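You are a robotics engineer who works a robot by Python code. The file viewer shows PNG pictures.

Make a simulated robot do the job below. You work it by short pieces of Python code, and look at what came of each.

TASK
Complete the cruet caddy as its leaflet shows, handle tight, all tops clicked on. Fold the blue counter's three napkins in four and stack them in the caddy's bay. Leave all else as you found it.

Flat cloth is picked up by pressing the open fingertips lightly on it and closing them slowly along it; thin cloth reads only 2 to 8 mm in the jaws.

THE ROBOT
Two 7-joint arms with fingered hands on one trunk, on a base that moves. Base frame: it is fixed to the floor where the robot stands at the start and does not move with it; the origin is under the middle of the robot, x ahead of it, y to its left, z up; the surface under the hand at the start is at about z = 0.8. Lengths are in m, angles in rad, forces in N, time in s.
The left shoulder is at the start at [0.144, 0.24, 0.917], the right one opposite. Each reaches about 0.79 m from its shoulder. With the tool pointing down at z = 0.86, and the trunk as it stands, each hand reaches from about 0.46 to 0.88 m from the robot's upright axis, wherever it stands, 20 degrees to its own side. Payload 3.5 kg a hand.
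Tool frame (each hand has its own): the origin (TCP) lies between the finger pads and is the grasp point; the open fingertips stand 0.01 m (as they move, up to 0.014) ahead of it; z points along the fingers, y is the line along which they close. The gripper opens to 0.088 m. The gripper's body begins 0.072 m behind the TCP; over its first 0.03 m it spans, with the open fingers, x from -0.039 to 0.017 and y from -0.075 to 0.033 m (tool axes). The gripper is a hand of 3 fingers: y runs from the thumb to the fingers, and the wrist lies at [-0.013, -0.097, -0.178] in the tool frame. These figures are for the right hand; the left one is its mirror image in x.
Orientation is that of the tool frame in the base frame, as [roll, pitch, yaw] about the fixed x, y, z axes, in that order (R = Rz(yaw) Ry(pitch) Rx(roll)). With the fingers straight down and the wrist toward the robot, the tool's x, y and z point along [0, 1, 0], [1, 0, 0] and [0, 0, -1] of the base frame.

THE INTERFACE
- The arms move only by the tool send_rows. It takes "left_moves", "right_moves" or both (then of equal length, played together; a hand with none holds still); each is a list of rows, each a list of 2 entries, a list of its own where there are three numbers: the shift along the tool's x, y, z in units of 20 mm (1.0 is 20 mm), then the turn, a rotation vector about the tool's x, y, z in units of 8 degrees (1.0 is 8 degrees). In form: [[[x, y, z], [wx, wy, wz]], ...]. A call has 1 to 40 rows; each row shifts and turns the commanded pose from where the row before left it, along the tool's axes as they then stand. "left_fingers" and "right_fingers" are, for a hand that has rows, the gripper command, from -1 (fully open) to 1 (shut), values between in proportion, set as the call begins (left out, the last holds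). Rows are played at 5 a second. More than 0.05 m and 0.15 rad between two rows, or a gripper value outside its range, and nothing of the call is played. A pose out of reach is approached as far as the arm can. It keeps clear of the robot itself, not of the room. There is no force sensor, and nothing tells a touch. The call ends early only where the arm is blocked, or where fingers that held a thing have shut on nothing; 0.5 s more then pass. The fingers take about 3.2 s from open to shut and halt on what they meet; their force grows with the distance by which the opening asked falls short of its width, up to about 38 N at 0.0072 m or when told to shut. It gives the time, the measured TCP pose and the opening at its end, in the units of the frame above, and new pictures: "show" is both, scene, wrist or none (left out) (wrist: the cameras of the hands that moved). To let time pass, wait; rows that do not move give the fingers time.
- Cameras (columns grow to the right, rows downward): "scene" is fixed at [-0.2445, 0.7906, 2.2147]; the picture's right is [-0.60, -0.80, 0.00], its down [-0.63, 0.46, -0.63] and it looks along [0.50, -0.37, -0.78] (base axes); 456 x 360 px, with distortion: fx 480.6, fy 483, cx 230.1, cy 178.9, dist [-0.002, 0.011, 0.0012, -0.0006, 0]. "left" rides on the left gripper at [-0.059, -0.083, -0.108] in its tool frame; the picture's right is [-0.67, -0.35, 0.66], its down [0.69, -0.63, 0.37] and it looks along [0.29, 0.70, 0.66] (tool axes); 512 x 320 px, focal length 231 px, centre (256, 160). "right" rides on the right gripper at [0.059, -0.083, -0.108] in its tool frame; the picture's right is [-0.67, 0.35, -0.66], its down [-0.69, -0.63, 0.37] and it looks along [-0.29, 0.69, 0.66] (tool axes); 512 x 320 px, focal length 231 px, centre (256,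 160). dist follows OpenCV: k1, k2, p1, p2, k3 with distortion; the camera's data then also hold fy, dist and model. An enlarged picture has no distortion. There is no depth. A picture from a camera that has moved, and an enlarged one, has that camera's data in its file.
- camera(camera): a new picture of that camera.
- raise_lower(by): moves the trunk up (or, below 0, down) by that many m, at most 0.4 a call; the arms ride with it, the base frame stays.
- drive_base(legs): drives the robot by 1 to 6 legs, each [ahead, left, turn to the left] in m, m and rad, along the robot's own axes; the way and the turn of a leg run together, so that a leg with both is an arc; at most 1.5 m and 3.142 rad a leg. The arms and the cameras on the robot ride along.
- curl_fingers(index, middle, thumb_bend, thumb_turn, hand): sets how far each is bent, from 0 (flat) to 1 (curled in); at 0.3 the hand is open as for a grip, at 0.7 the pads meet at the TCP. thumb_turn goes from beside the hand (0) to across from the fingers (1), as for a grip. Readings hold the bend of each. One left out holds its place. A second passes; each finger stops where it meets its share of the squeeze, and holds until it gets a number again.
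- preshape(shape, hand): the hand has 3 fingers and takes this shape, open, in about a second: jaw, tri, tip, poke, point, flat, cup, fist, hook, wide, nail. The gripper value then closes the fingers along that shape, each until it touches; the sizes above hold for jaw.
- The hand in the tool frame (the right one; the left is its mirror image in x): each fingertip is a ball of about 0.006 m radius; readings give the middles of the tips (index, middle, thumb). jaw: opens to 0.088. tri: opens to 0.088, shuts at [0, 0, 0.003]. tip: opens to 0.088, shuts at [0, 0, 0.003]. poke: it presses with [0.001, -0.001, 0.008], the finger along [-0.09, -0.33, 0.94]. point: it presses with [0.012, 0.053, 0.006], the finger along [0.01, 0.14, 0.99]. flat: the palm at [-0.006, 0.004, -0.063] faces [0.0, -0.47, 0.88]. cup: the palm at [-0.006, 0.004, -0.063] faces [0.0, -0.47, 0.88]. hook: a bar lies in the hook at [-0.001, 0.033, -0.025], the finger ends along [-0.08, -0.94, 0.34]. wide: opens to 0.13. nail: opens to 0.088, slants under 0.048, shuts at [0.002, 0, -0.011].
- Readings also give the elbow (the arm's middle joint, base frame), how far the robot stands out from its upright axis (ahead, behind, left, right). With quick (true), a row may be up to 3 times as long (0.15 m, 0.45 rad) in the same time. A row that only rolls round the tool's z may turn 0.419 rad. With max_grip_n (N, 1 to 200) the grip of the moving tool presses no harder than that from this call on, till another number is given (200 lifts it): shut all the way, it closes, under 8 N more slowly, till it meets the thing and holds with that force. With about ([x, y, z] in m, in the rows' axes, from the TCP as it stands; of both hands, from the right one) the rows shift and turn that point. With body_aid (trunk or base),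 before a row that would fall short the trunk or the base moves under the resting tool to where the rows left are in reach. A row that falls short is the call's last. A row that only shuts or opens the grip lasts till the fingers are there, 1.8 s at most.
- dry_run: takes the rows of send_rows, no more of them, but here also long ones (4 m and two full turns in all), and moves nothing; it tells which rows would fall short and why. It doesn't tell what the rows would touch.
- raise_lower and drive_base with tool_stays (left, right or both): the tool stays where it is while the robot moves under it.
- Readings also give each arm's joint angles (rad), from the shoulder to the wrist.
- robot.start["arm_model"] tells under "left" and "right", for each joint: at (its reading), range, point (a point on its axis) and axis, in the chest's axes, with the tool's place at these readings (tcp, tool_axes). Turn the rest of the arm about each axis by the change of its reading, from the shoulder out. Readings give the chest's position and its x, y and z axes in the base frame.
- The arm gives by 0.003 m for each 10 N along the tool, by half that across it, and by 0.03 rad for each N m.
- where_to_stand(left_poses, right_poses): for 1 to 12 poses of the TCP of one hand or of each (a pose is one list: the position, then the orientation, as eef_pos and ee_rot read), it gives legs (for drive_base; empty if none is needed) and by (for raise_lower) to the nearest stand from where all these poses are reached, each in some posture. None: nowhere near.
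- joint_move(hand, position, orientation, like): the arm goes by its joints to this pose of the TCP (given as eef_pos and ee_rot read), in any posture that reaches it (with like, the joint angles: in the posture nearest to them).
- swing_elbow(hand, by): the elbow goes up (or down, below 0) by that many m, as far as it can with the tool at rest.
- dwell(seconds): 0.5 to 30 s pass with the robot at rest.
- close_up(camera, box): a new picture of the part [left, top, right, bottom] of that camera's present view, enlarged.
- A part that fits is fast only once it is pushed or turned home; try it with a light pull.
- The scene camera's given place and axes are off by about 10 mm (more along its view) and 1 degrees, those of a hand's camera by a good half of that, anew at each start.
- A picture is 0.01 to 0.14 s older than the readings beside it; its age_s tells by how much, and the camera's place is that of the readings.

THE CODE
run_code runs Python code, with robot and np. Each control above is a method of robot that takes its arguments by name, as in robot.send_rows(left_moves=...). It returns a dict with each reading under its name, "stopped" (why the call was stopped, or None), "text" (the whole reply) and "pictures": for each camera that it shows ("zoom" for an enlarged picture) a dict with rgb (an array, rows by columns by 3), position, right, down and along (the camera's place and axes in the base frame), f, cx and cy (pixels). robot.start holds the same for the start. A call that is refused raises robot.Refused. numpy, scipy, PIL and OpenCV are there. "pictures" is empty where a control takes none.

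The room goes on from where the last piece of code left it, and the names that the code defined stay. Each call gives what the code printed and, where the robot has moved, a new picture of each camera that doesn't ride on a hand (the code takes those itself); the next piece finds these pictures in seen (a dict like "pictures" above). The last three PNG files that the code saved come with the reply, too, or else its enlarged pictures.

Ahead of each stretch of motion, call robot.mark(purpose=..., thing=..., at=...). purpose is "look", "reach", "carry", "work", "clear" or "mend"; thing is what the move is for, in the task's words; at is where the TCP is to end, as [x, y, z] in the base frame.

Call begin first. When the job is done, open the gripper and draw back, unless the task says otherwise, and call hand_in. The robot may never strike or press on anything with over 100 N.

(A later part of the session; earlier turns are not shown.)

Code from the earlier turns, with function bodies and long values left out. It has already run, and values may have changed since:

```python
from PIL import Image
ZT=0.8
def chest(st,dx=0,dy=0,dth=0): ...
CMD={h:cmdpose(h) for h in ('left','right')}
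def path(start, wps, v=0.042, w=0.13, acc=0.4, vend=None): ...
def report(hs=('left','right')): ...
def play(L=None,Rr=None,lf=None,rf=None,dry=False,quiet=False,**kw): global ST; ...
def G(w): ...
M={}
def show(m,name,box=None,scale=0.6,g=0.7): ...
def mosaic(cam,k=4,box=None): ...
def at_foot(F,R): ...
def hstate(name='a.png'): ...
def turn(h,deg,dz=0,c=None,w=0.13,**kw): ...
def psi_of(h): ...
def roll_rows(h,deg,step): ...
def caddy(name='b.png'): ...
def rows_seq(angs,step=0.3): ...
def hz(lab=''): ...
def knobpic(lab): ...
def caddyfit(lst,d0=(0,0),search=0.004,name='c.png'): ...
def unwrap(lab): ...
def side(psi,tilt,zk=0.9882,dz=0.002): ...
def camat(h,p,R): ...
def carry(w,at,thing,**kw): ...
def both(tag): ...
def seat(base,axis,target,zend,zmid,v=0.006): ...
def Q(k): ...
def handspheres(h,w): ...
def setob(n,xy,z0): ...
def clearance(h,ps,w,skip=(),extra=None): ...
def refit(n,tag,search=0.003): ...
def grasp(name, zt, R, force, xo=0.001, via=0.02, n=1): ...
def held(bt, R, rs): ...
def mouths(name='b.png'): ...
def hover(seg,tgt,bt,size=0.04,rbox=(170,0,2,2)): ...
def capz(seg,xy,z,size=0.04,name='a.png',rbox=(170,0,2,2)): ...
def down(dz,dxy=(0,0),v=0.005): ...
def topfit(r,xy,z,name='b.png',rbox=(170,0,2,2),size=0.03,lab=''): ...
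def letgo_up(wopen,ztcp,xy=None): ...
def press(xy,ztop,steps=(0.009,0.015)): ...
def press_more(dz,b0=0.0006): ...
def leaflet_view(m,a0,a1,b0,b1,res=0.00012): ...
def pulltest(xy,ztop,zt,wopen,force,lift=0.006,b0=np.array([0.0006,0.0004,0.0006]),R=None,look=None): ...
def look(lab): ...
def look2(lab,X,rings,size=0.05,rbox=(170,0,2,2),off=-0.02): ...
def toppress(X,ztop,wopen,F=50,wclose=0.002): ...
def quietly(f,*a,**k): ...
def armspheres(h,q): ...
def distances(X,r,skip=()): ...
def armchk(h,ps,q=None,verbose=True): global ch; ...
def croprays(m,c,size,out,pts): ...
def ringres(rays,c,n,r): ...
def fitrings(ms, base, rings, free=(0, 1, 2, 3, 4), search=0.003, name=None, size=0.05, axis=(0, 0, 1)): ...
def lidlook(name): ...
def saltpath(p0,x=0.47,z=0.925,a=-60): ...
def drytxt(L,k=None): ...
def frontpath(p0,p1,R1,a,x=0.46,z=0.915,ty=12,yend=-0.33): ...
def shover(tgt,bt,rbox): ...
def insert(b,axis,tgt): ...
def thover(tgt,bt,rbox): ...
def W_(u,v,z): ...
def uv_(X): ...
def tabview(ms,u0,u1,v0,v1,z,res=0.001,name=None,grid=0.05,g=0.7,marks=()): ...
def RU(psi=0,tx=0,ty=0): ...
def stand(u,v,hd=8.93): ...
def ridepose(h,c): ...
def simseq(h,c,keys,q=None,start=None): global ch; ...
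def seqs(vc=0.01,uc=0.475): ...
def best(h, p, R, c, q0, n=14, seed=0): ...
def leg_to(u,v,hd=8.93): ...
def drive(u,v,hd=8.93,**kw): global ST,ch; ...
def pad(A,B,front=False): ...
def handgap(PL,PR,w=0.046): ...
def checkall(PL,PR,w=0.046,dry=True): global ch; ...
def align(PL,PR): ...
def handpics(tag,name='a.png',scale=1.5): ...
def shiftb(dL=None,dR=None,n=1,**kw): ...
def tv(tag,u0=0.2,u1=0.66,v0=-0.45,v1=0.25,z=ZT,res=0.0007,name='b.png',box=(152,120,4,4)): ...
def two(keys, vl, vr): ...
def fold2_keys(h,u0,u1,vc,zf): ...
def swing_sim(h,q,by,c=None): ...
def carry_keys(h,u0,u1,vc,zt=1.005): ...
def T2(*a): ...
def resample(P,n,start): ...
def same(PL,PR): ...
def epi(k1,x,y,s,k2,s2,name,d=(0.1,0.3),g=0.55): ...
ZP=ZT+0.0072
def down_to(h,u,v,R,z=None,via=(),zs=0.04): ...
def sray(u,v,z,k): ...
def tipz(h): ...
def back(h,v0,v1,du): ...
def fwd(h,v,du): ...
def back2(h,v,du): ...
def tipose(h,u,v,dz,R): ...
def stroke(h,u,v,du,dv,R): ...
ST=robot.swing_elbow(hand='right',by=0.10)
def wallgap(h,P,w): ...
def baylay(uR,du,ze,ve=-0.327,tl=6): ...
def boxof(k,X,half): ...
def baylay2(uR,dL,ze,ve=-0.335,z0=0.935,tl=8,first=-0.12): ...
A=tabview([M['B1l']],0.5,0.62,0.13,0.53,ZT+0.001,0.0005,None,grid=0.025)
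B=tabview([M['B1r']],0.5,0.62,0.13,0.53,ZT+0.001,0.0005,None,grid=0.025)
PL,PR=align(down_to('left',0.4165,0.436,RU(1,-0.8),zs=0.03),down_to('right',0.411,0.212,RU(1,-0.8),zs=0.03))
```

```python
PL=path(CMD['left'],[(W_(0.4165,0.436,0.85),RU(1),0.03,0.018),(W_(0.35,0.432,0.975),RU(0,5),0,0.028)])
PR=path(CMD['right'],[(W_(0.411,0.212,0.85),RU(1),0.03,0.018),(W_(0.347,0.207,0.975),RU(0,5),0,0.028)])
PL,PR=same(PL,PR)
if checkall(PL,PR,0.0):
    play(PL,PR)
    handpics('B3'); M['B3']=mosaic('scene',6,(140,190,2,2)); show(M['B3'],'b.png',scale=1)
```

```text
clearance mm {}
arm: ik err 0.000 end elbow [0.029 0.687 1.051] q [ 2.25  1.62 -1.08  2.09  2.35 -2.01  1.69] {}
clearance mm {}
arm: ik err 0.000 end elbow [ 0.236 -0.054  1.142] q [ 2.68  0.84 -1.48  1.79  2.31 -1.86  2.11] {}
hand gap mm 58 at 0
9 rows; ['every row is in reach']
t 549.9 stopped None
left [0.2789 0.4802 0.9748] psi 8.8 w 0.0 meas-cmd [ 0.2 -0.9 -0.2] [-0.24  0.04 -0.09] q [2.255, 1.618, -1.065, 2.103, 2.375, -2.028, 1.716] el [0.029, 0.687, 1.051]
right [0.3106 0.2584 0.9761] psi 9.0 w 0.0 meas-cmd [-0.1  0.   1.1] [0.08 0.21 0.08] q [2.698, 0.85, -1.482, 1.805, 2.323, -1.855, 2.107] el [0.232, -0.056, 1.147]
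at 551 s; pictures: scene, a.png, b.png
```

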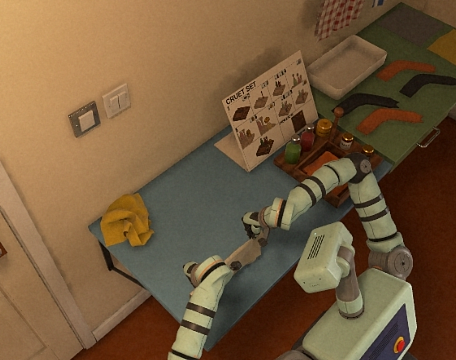

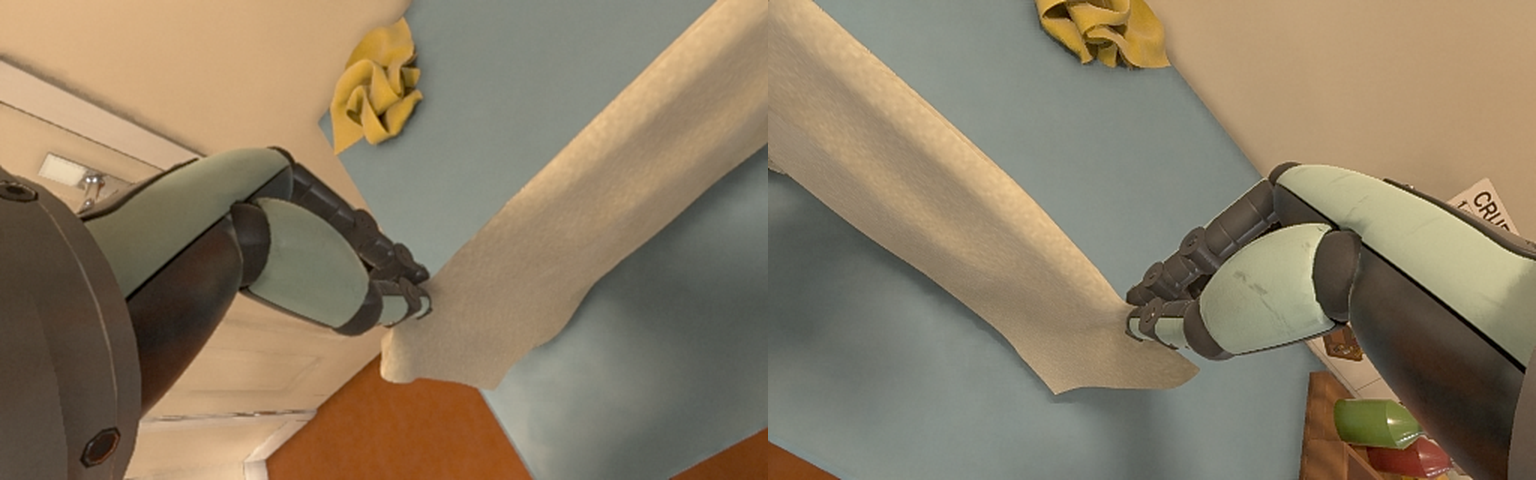

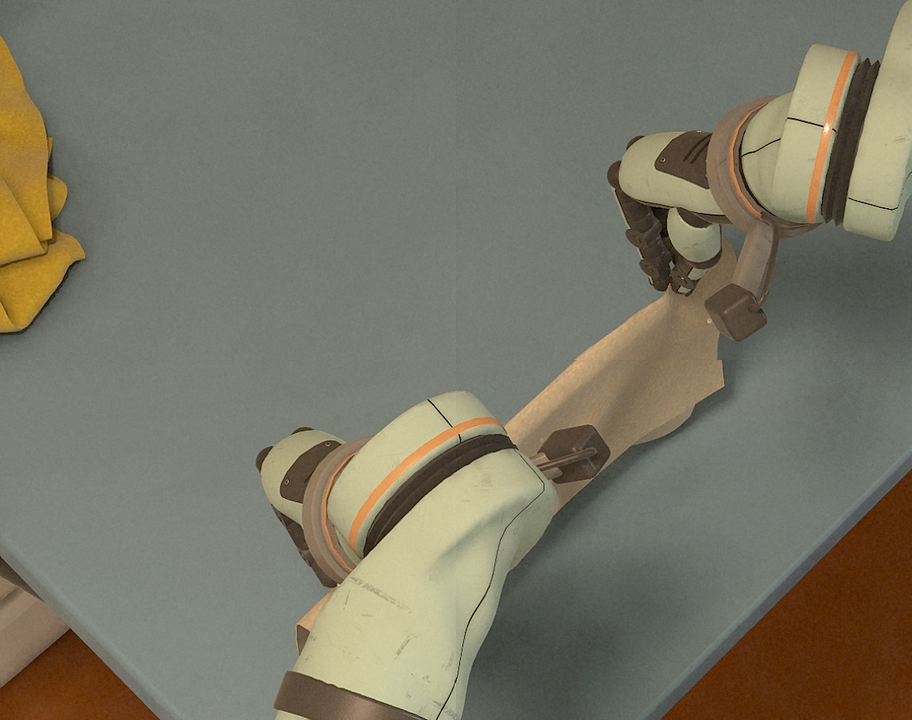

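```python
keys=[(0.372,0.948,7,0.02,0.02),(0.48,0.845,14,0.03,0.02),(0.522,0.822,15,0,0.012)]
PL=path(CMD['left'],[(W_(u+0.002,0.432,z),RU(0,t),b,s) for u,z,t,b,s in keys]); PR=path(CMD['right'],[(W_(u,0.207,z),RU(0,t),b,s) for u,z,t,b,s in keys])
PL,PR=same(PL,PR)
if checkall(PL,PR,0.03):
    play(PL,PR)
    handpics('B4'); M['B4']=mosaic('scene',6,(76,180,3,3)); tabview([M['B4']],0.3,0.6,0.13,0.53,ZT+0.002,0.0004,'b.png',grid=0.025)
```

```text
clearance mm {}
arm: ik err 0.000 end elbow [0.147 0.639 0.972] q [ 1.89  1.18 -1.14  1.45  1.94 -1.72  1.24] {}
clearance mm {}
arm: ik err 0.000 end elbow [0.3   0.014 1.008] q [ 2.22  0.56 -1.46  1.1   2.   -1.65  1.54] {}
hand gap mm 59 at 13
14 rows; ['every row is in reach']
t 555.3 stopped None
left [0.4521 0.5073 0.8214] psi 8.8 w 0.0 meas-cmd [ 1.5 -0.8 -0.6] [-0.14 -0.21 -0.09] q [1.909, 1.199, -1.168, 1.475, 1.953, -1.709, 1.253] el [0.144, 0.641, 0.978]
right [0.4836 0.285  0.8215] psi 9.0 w 0.0 meas-cmd [ 0.1 -0.5 -0.5] [0.1  0.12 0.02] q [2.231, 0.583, -1.468, 1.143, 2.009, -1.651, 1.557] el [0.299, 0.0081, 1.013]
at 555 s; pictures: scene, a.png, b.png
```

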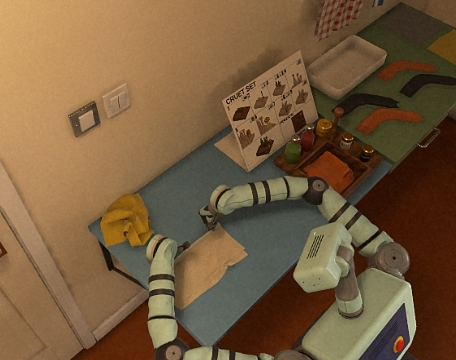

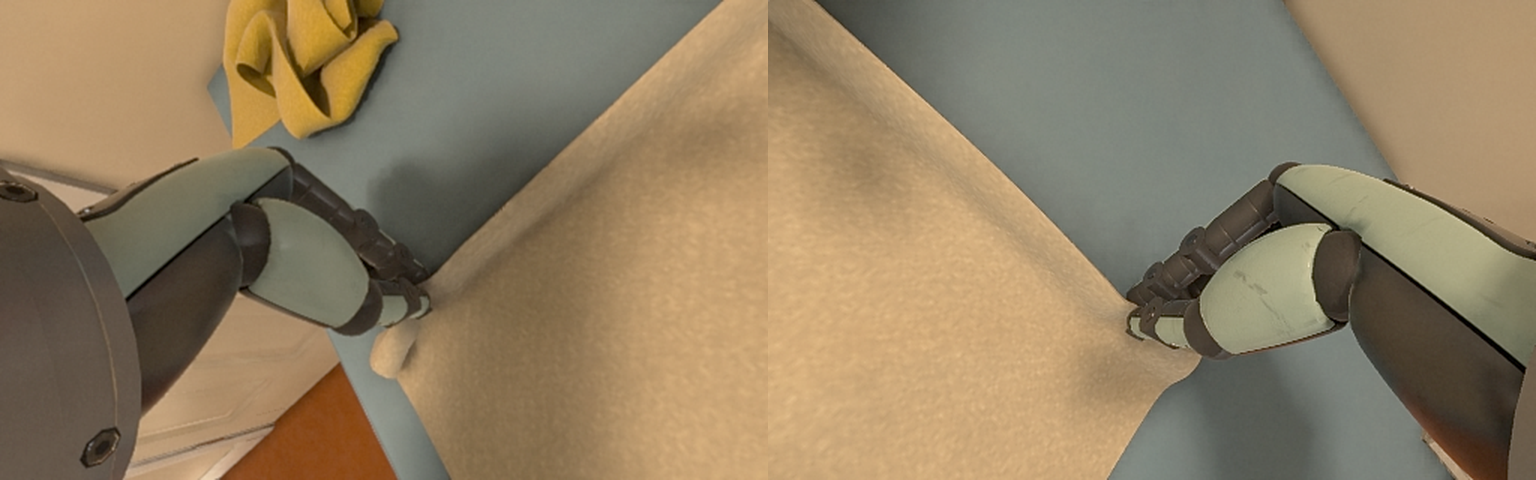

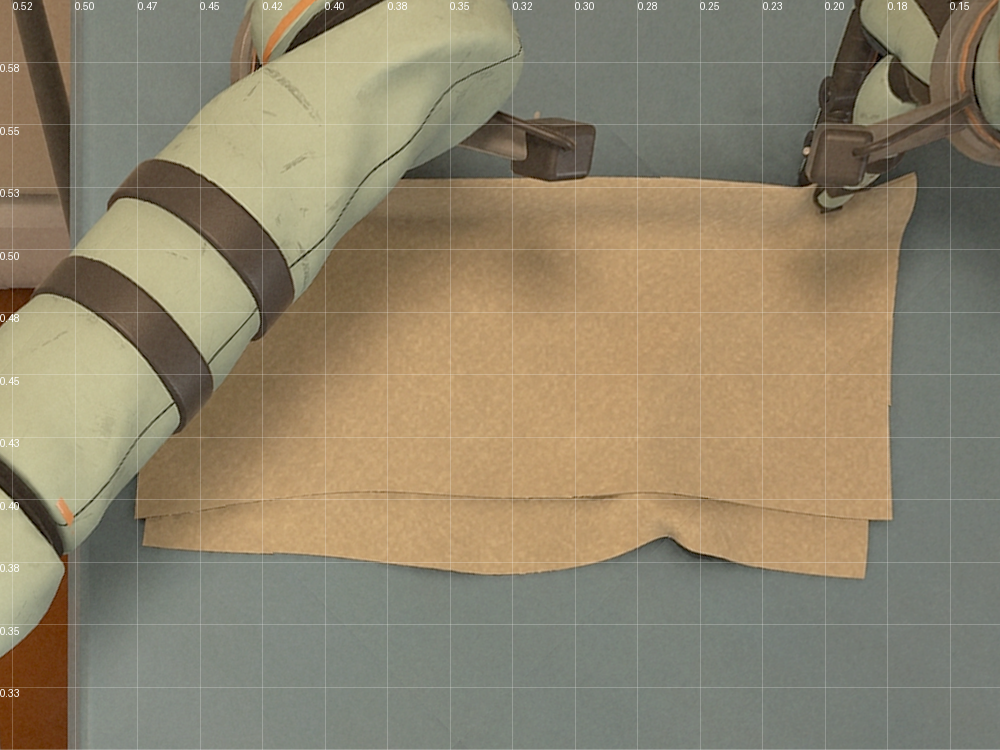

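```python
robot.mark(purpose='clear',thing='beige napkin',at=[float(a) for a in W_(0.524,0.432,0.85)])
play([CMD['left']],[CMD['right']],lf=G(0.03),rf=G(0.03),quiet=True); print(ST['left_grip_width'],ST['right_grip_width'])
robot.mark(purpose='reach',thing='beige napkin, second fold',at=[float(a) for a in W_(0.52,0.326,ZP)])
PL=path(CMD['left'],[(W_(0.526,0.432,0.858),RU(-5,10),0.025,0.025),(W_(0.52,0.335,0.862),RU(-88),0,0.035)])
PR=path(CMD['right'],[(W_(0.522,0.207,0.858),RU(5,10),0.025,0.025),(W_(0.392,0.315,0.862),RU(88),0,0.035)])
PL,PR=same(PL,PR)
if checkall(PL,PR,0.04):
    ch=chest(ST); q,g,e=armchk('right',PR+path(PR[-1],[(W_(0.39,0.326,0.81),RU(90))]))
    if g>0.03:
        play(PL,PR,lf=G(0.038),rf=G(0.038))
        M['B5l']=mosaic('left',4); M['B5r']=mosaic('right',4); M['B5']=mosaic('scene',6,(76,180,3,3))
        for k,n in (('B5l','a.png'),('B5r','b.png'),('B5','c.png')): tabview([M[k]],0.35,0.57,0.15,0.50,ZT+0.002,0.00035,n,grid=0.025)
```

```text
0.0306 0.0304
clearance mm {}
arm: ik err 0.000 end elbow [0.196 0.584 0.942] q [ 1.83  0.91 -0.81  1.08  2.49 -1.89 -0.29] {}
clearance mm {}
arm: ik err 0.000 end elbow [0.31  0.007 0.958] q [ 2.02  0.53 -1.02  1.42  2.13 -1.45  0.21] {}
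hand gap mm 52 at 10
17 rows; ['every row is in reach']
arm: ik err 0.000 end elbow [0.31  0.013 0.925] q [ 1.93  0.48 -1.05  1.42  2.03 -1.39  0.14] {'table': (69, 20, 4)}
t 560.4 stopped None
left [0.4626 0.4103 0.8618] psi -78.9 w 0.0376 meas-cmd [ 0.9 -1.4 -0.2] [0.05 0.24 0.19] q [1.831, 0.906, -0.787, 1.105, 2.477, -1.899, -0.264] el [0.194, 0.585, 0.942]
right [0.338  0.3714 0.8624] psi 96.7 w 0.037 meas-cmd [-0.4 -0.6  0.4] [ 0.1  -0.1  -0.25] q [2.018, 0.541, -1.004, 1.449, 2.114, -1.466, 0.236] el [0.309, 0.004, 0.959]
at 560 s; pictures: scene, a.png, b.png, c.png
```

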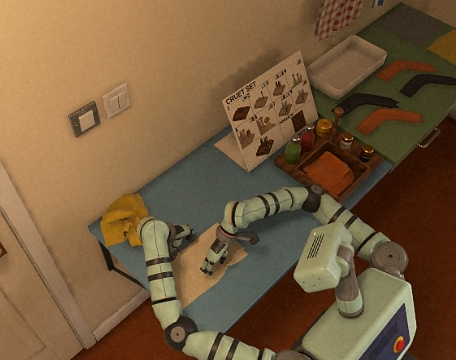

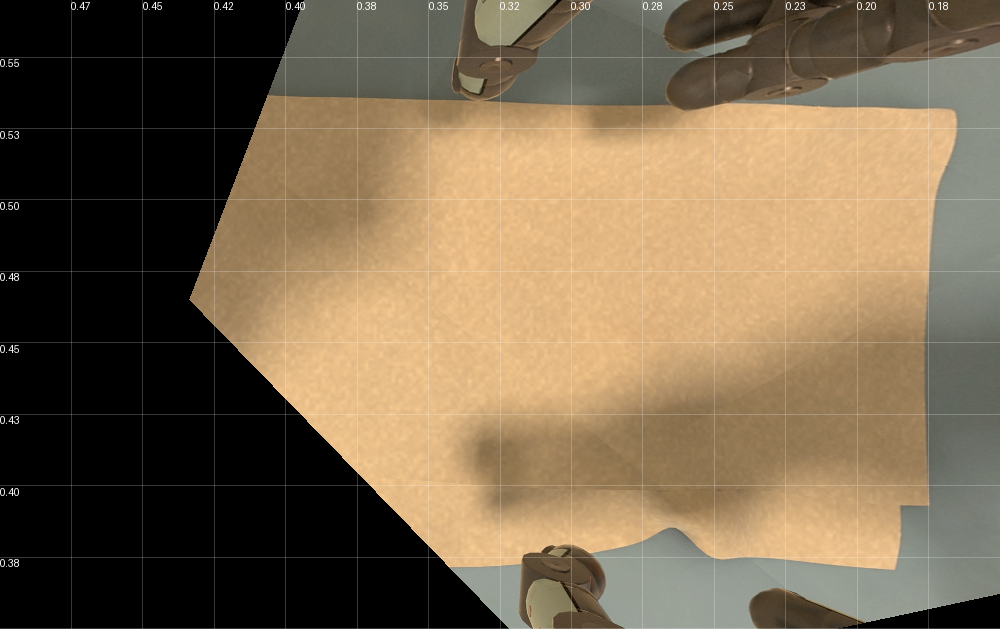

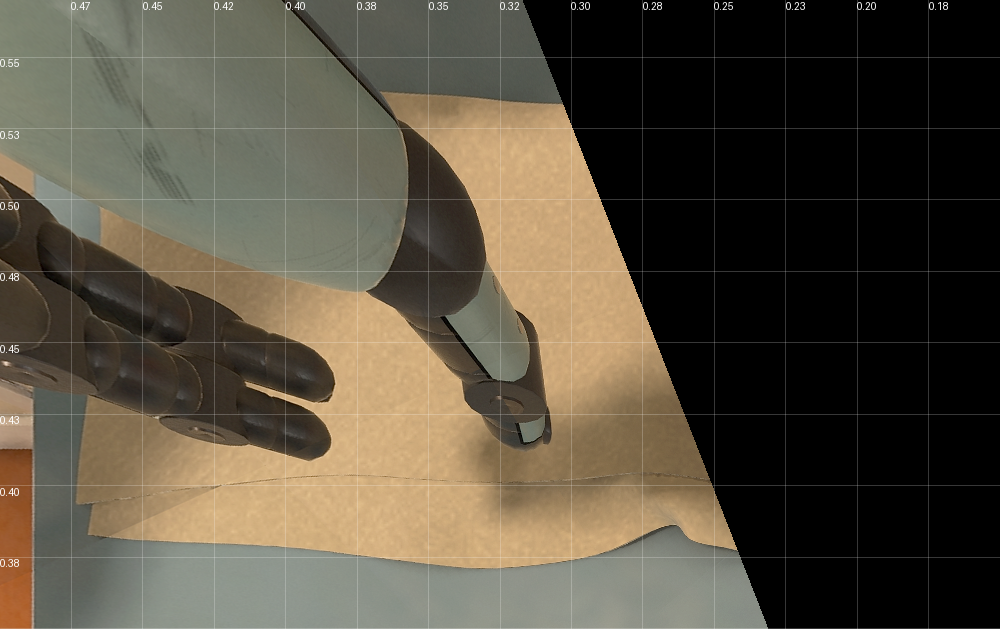

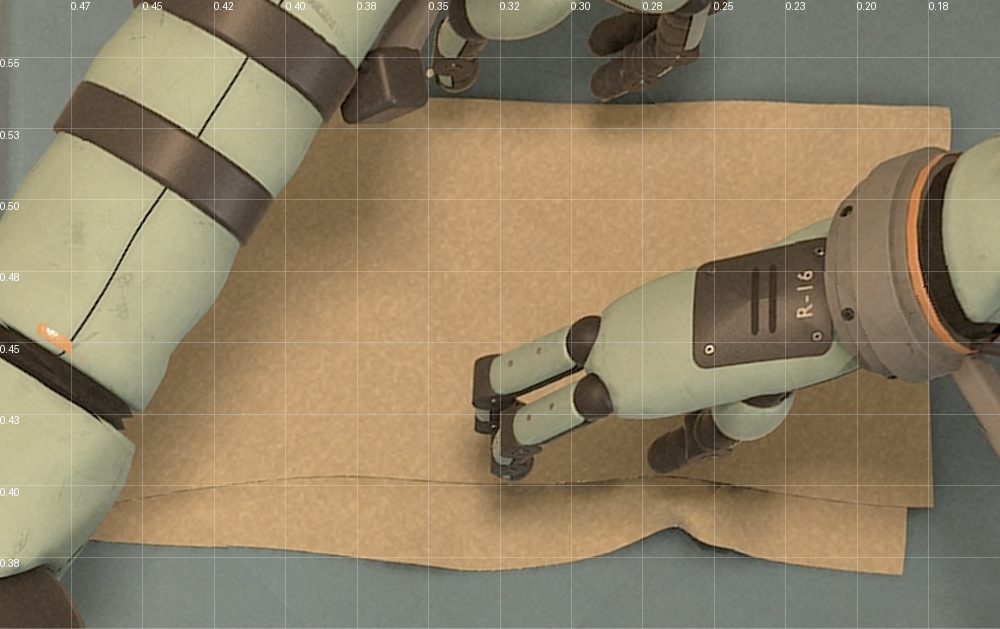

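```python
uL,uR=0.520,0.392
PL,PR=align(down_to('left',uL,0.323,RU(-89,-0.8),zs=0.03),down_to('right',uR,0.326,RU(91,-0.8),zs=0.03))
if checkall(PL,PR,0.04):
    play(PL,PR); print(tipz('left'),tipz('right'))
    robot.mark(purpose='work',thing='beige napkin, second fold',at=[float(a) for a in W_(0.45,0.29,0.98)])
    play([CMD['left']],[CMD['right']],lf=1,rf=1,max_grip_n=15)
    print(ST['left_fingertips'],ST['right_fingertips'])
    handpics('B6'); M['B6']=mosaic('scene',6,(76,180,3,3)); tabview([M['B6']],0.35,0.57,0.15,0.50,ZT+0.002,0.00035,'b.png',grid=0.025)
```

```text
clearance mm {}
arm: ik err 0.000 end elbow [0.195 0.584 0.907] q [ 1.72  0.87 -0.77  1.13  2.38 -1.79 -0.37] {'table': (51, 4, 4)}
clearance mm {}
arm: ik err 0.000 end elbow [0.309 0.014 0.918] q [ 1.91  0.48 -1.02  1.41  2.03 -1.4   0.11] {'table': (62, 4, 4)}
hand gap mm 61 at 4
5 rows; ['every row is in reach']
t 561.8 stopped None
left [0.4639 0.3984 0.8109] psi -80.0 w 0.0381 meas-cmd [ 0.3 -1.4  2.1] [-0.07 -0.13  0.1 ] q [1.717, 0.873, -0.761, 1.15, 2.382, -1.794, -0.347] el [0.193, 0.585, 0.909]
right [0.3363 0.3824 0.8103] psi 99.9 w 0.0372 meas-cmd [-0.3 -0.5  1.5] [-0.21  0.08 -0.04] q [1.915, 0.483, -1.016, 1.429, 2.035, -1.407, 0.127] el [0.308, 0.012, 0.922]
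[0.0014 0.0012 0.0018] [ 0.0007 -0.0001  0.0004]
t 564.3 stopped None
left [0.4638 0.3981 0.8117] psi -80.0 w 0.0 meas-cmd [ 0.2 -1.7  2.9] [-0.07 -0.13  0.1 ] q [1.719, 0.871, -0.761, 1.148, 2.382, -1.796, -0.347] el [0.193, 0.585, 0.909]
right [0.3363 0.3822 0.8116] psi 99.9 w 0.0 meas-cmd [-0.3 -0.7  2.8] [-0.1   0.1  -0.04] q [1.916, 0.483, -1.014, 1.428, 2.035, -1.408, 0.126] el [0.308, 0.012, 0.922]
[[-0.0059, -0.0001, 0.0031], [0.0087, 0.0021, 0.0042], [-0.0011, -0.0106, 0.003]] [[0.0084, 0.0023, 0.0031], [-0.0086, 0.0024, 0.0044], [0.0011, -0.0092, 0.0026]]
at 564 s; pictures: scene, a.png, b.png
```

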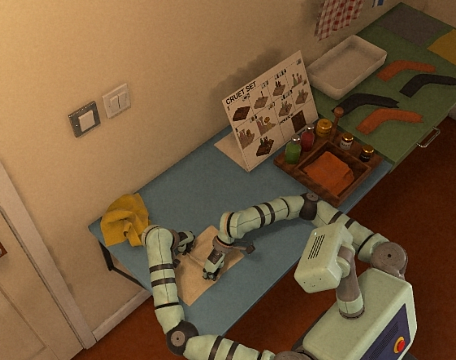

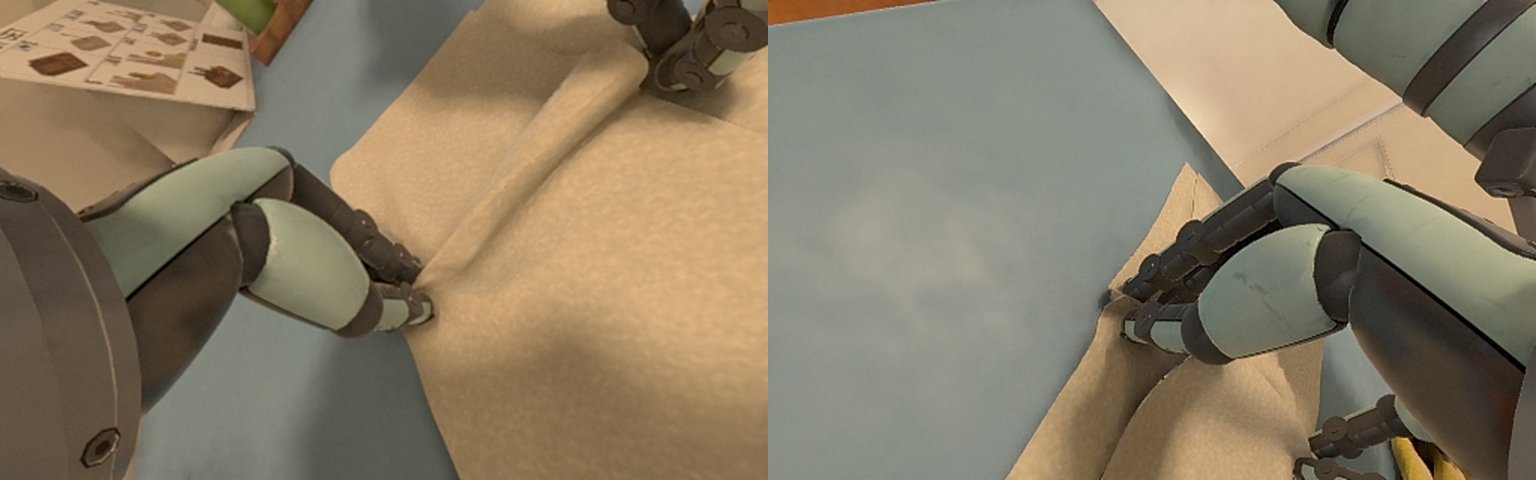

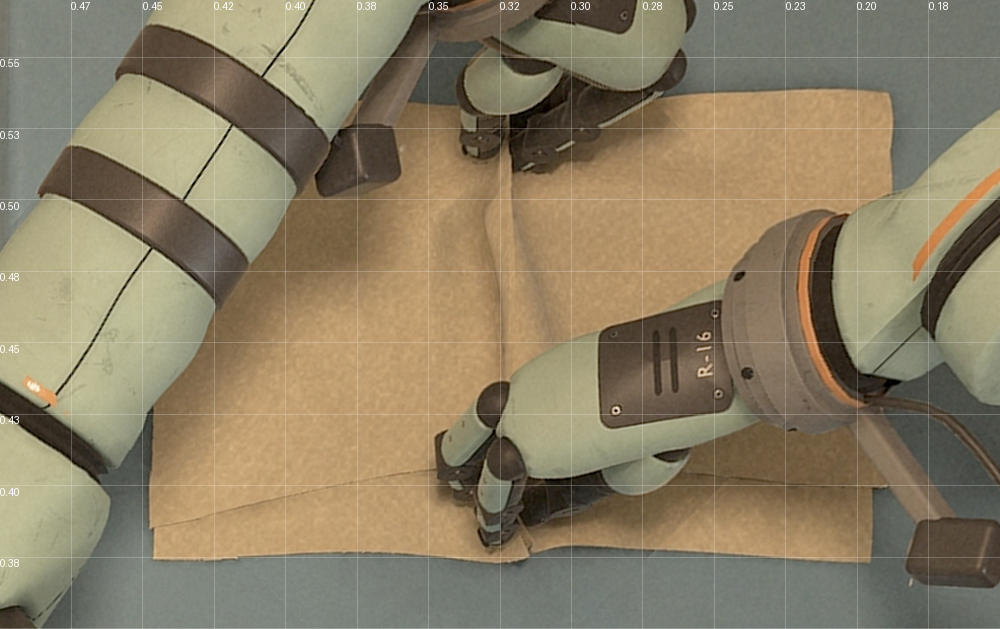

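```python
robot.mark(purpose='carry',thing='beige napkin into the bay',at=[float(a) for a in W_(0.44,-0.335,0.85)])
PR=path(CMD['right'],[(W_(0.392,0.326,0.86),RU(91),0.03,0.018),(W_(0.37,0.315,0.96),RU(90),0.04,0.026),(W_(0.313,0.296,0.972),RU(90),0,0.024)])
n=len(PR); d0=CMD['left'][0]-CMD['right'][0]; d1=W_(0.1285,0,0)
PL=[(p+d0+(d1-d0)*(i+1)/n,RU(-89-(i+1)/n)) for i,(p,R) in enumerate(PR)]
if checkall(PL,PR,0.0):
    play(PL,PR)
    handpics('B7'); M['B7']=mosaic('scene',6,(140,190,2,2)); show(M['B7'],'b.png',scale=1)
```

```text
clearance mm {}
arm: ik err 0.000 end elbow [0.183 0.59  0.998] q [ 2.01  0.99 -0.81  1.33  2.66 -1.97  0.05] {'table': (58, 0, 4)}
clearance mm {}
arm: ik err 0.000 end elbow [ 0.297 -0.014  1.03 ] q [ 2.22  0.64 -0.95  1.59  2.35 -1.59  0.45] {'table': (69, 0, 4)}
hand gap mm 60 at 0
11 rows; ['every row is in reach']
t 566.8 stopped None
left [0.3903 0.36   0.9724] psi -80.9 w 0.0 meas-cmd [ 0.1 -0.9  0.4] [0.07 0.13 0.18] q [2.032, 1.004, -0.826, 1.353, 2.669, -1.953, 0.058] el [0.18, 0.592, 1.003]
right [0.2634 0.34   0.9724] psi 98.9 w 0.0 meas-cmd [ 0.1 -1.   0.4] [ 0.22 -0.08 -0.01] q [2.225, 0.656, -0.937, 1.62, 2.347, -1.585, 0.466] el [0.297, -0.016, 1.0319]
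at 568 s; pictures: scene, a.png, b.png
```

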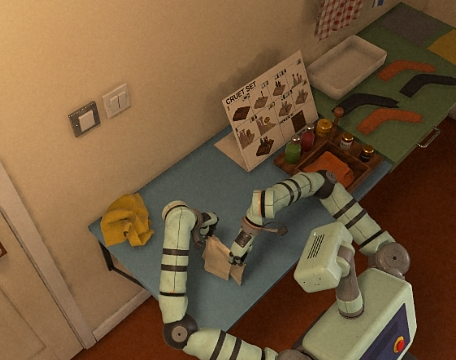

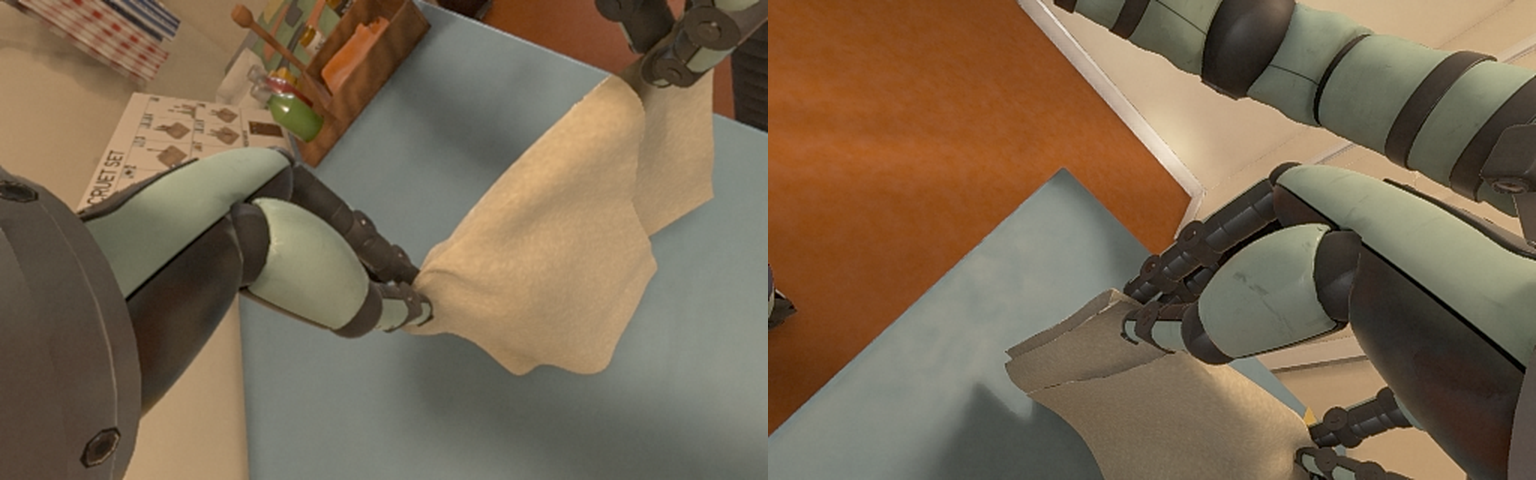

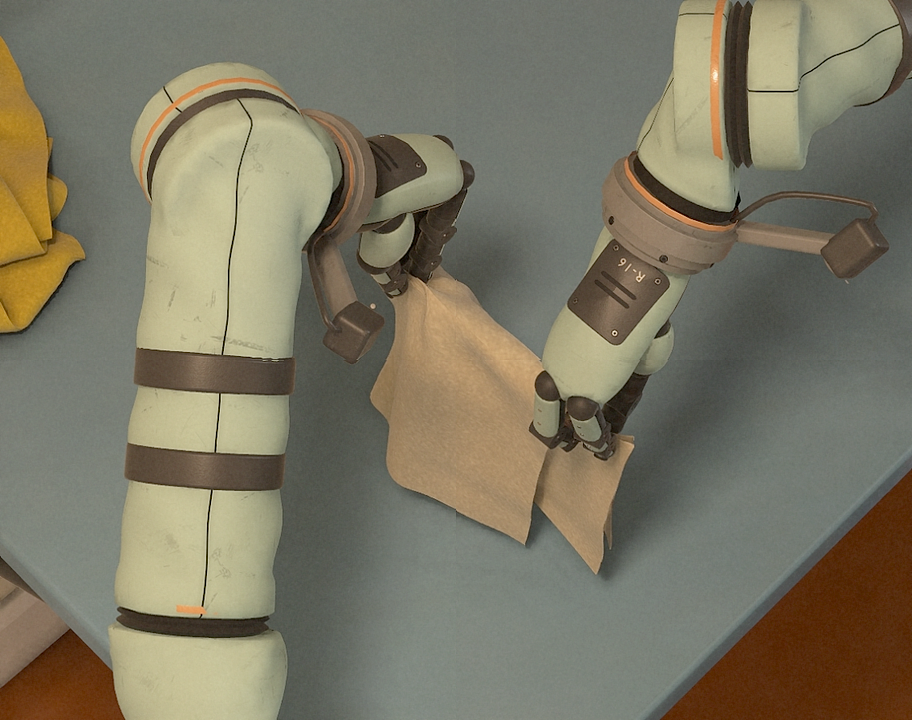

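```python
T2(('B7',598,574,1),('B7l',713,197,1.5))
T2(('B7',528,546,1),('B7l',657,266,1.5))
T2(('B7',610,549,1),('B7r',1004-768,365,1.5))
T2(('B7',598,574,1),('B7r',1005-768,351,1.5))
T2(('B7',392,478,1),('B7l',603,370,1.5))
T2(('B7',371,400,1),('B7l',517,373,1.5))
print(uv_(CMD['left'][0]),uv_(CMD['right'][0]))
M['B8r']=mosaic('right',4,(128,160,2,2)); show(M['B8r'],'a.png',scale=1,g=0.6)
M['B8l']=mosaic('left',4,(256,20,2,3)); show(M['B8l'],'b.png',scale=0.9,g=0.8)
```

```text
[0.302 0.296 0.836] [0.0017 0.0017]
[0.346 0.301 0.812] [0.002 0.002]
[0.306 0.285 0.842] [0.0007 0.0007]
[0.304 0.296 0.832] [0.0005 0.0005]
[0.412 0.338 0.848] [0.0007 0.0007]
[0.458 0.31  0.836] [0.0006 0.0006]
[0.4415 0.296  0.972 ] [0.313 0.296 0.972]
at 568 s; pictures: a.png, b.png
```

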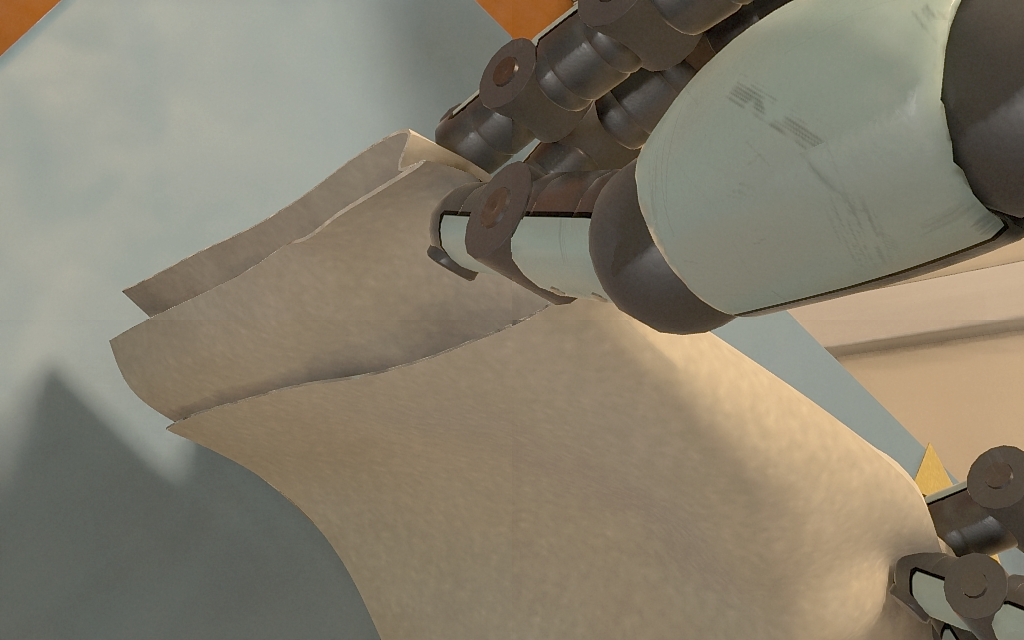

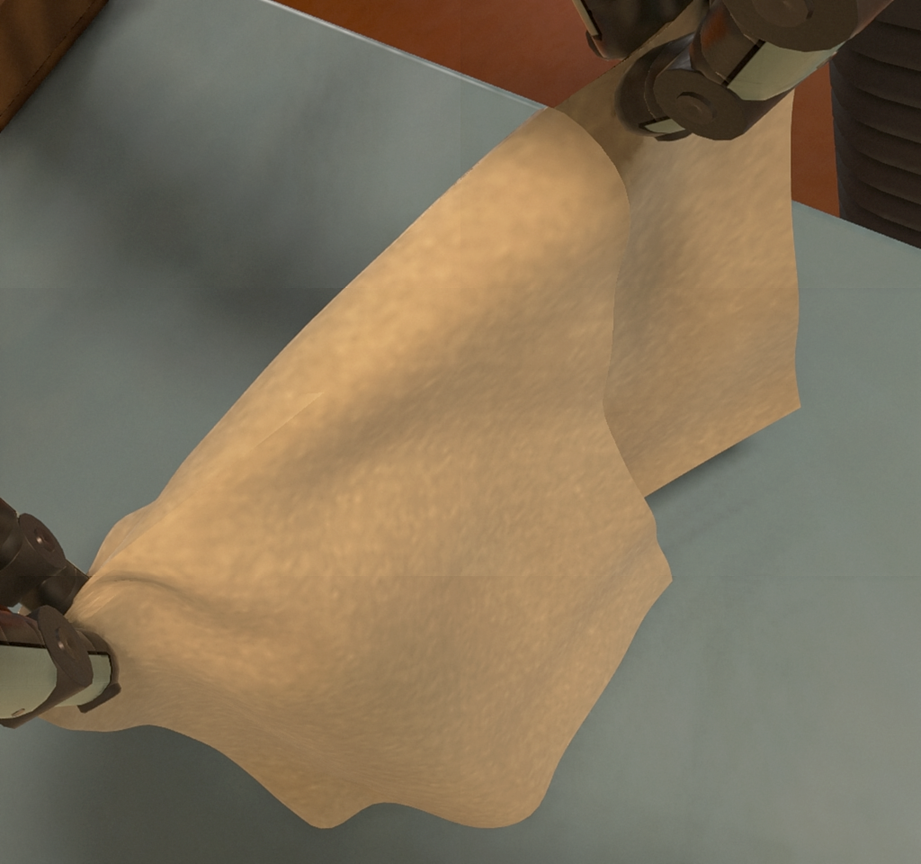

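```python
drive(-0.16,-0.18); report()
print(uv_(CMD['left'][0]),uv_(CMD['right'][0]))
handpics('B9'); M['B9']=mosaic('scene',6,(230,110,2,2)); show(M['B9'],'b.png',scale=1)
```

```text
leg [ 0.002 -0.376  0.003] stopped None base uv [-0.16 -0.19] hd 8.8
t 570.4 stopped None
left [ 0.4506 -0.0176  0.9721] psi -80.6 w 0.0 meas-cmd [ 1.2 -3.1  0.4] [0.18 0.   0.04] q [2.03, 1.002, -0.826, 1.353, 2.669, -1.951, 0.056] el [0.238, 0.218, 1.003]
right [ 0.3235 -0.0372  0.9721] psi 99.2 w 0.0 meas-cmd [ 0.3 -3.1  0.6] [ 0.13  0.11 -0.01] q [2.225, 0.653, -0.937, 1.616, 2.347, -1.585, 0.464] el [0.358, -0.39, 1.032]
[ 0.4417 -0.084   0.9717] [ 0.314  -0.0838  0.9715]
at 572 s; pictures: scene, a.png, b.png
```

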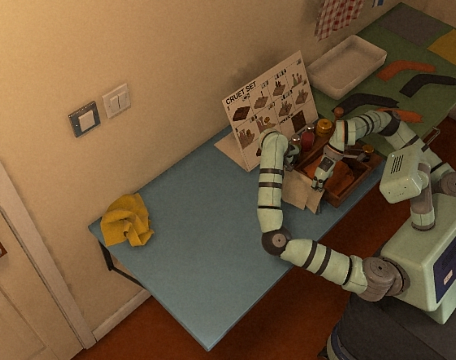

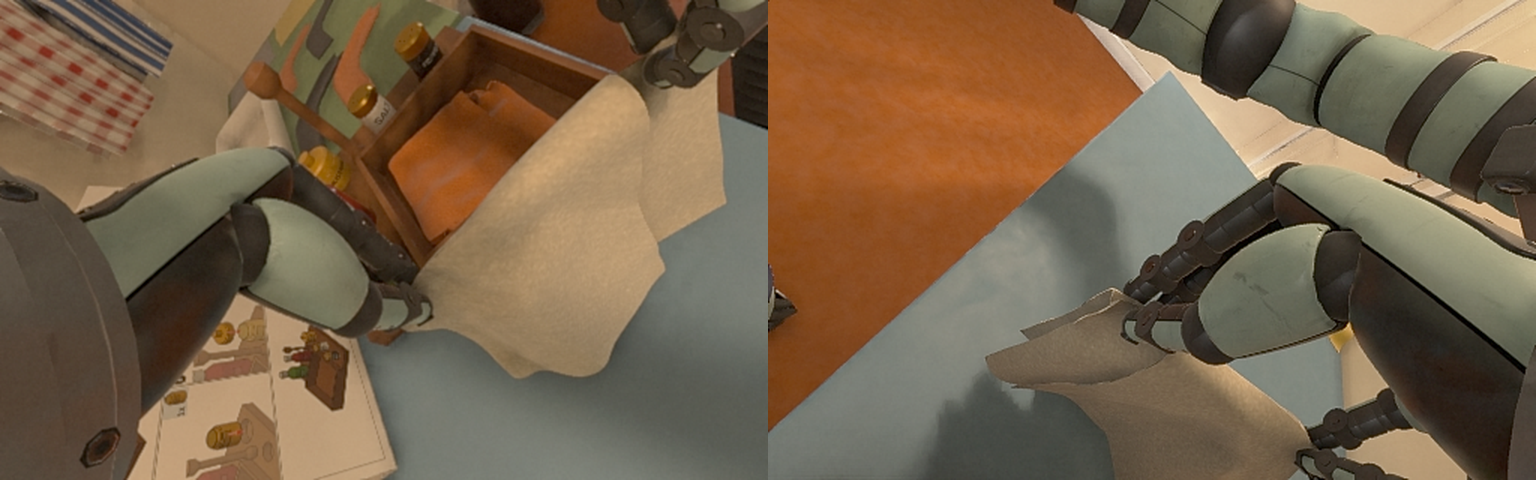

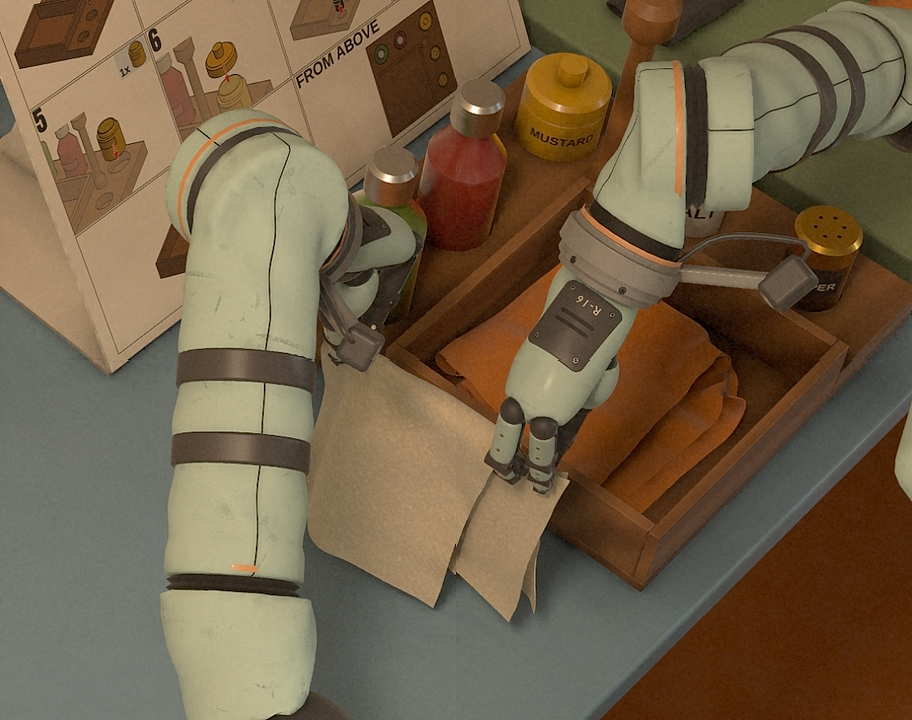

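```python
PL,PR=baylay2(0.312,CMD['left'][0]-CMD['right'][0],0.853,ve=-0.338,z0=0.94,tl=8,first=-0.125)
ok=checkall(PL,PR,0.0); off=lambda P:[(p+[0,-0.003,0],R) for p,R in P]
g=min(wallgap('left',off(PL),0.0),wallgap('right',off(PR),0.0)); wallgap('left',off(PL[-1:]),0.024); wallgap('right',off(PR[-1:]),0.024); clearance('left',off(PL[-1:]),0.024); clearance('right',off(PR[-1:]),0.024)
if ok and g>0.003:
    play(PL,PR)
    handpics('B10'); M['B10']=mosaic('scene',6,(250,110,2,2)); show(M['B10'],'b.png',scale=1)
    M['B10r']=mosaic('right',4,(160,60,2,3)); show(M['B10r'],'c.png',scale=0.9,g=0.7)
```

```text
clearance mm {'handle': (19, 16, 7), 'green': (21, 16, 16), 'red': (27, 16, 15), 'salt': (33, 16, 2)}
arm: ik err 0.000 end elbow [0.302 0.062 0.927] q [ 1.93  0.41 -0.88  1.17  2.08 -1.42 -0.05] {'green': (48, 16, 12)}
clearance mm {}
arm: ik err 0.000 end elbow [ 0.301 -0.616  0.959] q [ 1.69  1.36 -0.78  2.12  2.49 -1.63  0.13] {}
hand gap mm 62 at 0
17 rows; ['every row is in reach']
left walls {'wl': (62, 7, 10), 'wr': (10, 16, 1), 'wf': (120, 16, 18), 'wb': (13, 16, 5)}
right walls {'wl': (61, 9, 6), 'wr': (18, 16, 11), 'wf': (21, 16, 1), 'wb': (136, 16, 7)}
left walls {'wl': (89, 0, 18), 'wr': (7, 0, 1), 'wf': (120, 0, 18), 'wb': (13, 0, 5)}
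right walls {'wl': (106, 0, 7), 'wr': (9, 0, 10), 'wf': (21, 0, 1), 'wb': (136, 0, 7)}
clearance mm {'handle': (13, 0, 7), 'green': (22, 0, 16), 'salt': (25, 0, 2), 'red': (26, 0, 15)}
clearance mm {'pepper': (31, 0, 12)}
t 578.4 stopped None
left [ 0.487  -0.2654  0.8534] psi -81.2 w 0.0 meas-cmd [0.1 0.4 0.2] [ 0.09  0.19 -0.16] q [1.939, 0.401, -0.874, 1.176, 2.079, -1.433, -0.037] el [0.3, 0.063, 0.928]
right [ 0.3608 -0.2855  0.8528] psi 99.1 w 0.0 meas-cmd [ 0.1 -0.  -0.2] [0.   0.   0.16] q [1.682, 1.377, -0.77, 2.131, 2.499, -1.628, 0.124] el [0.294, -0.616, 0.964]
at 578 s; pictures: scene, a.png, b.png, c.png
```

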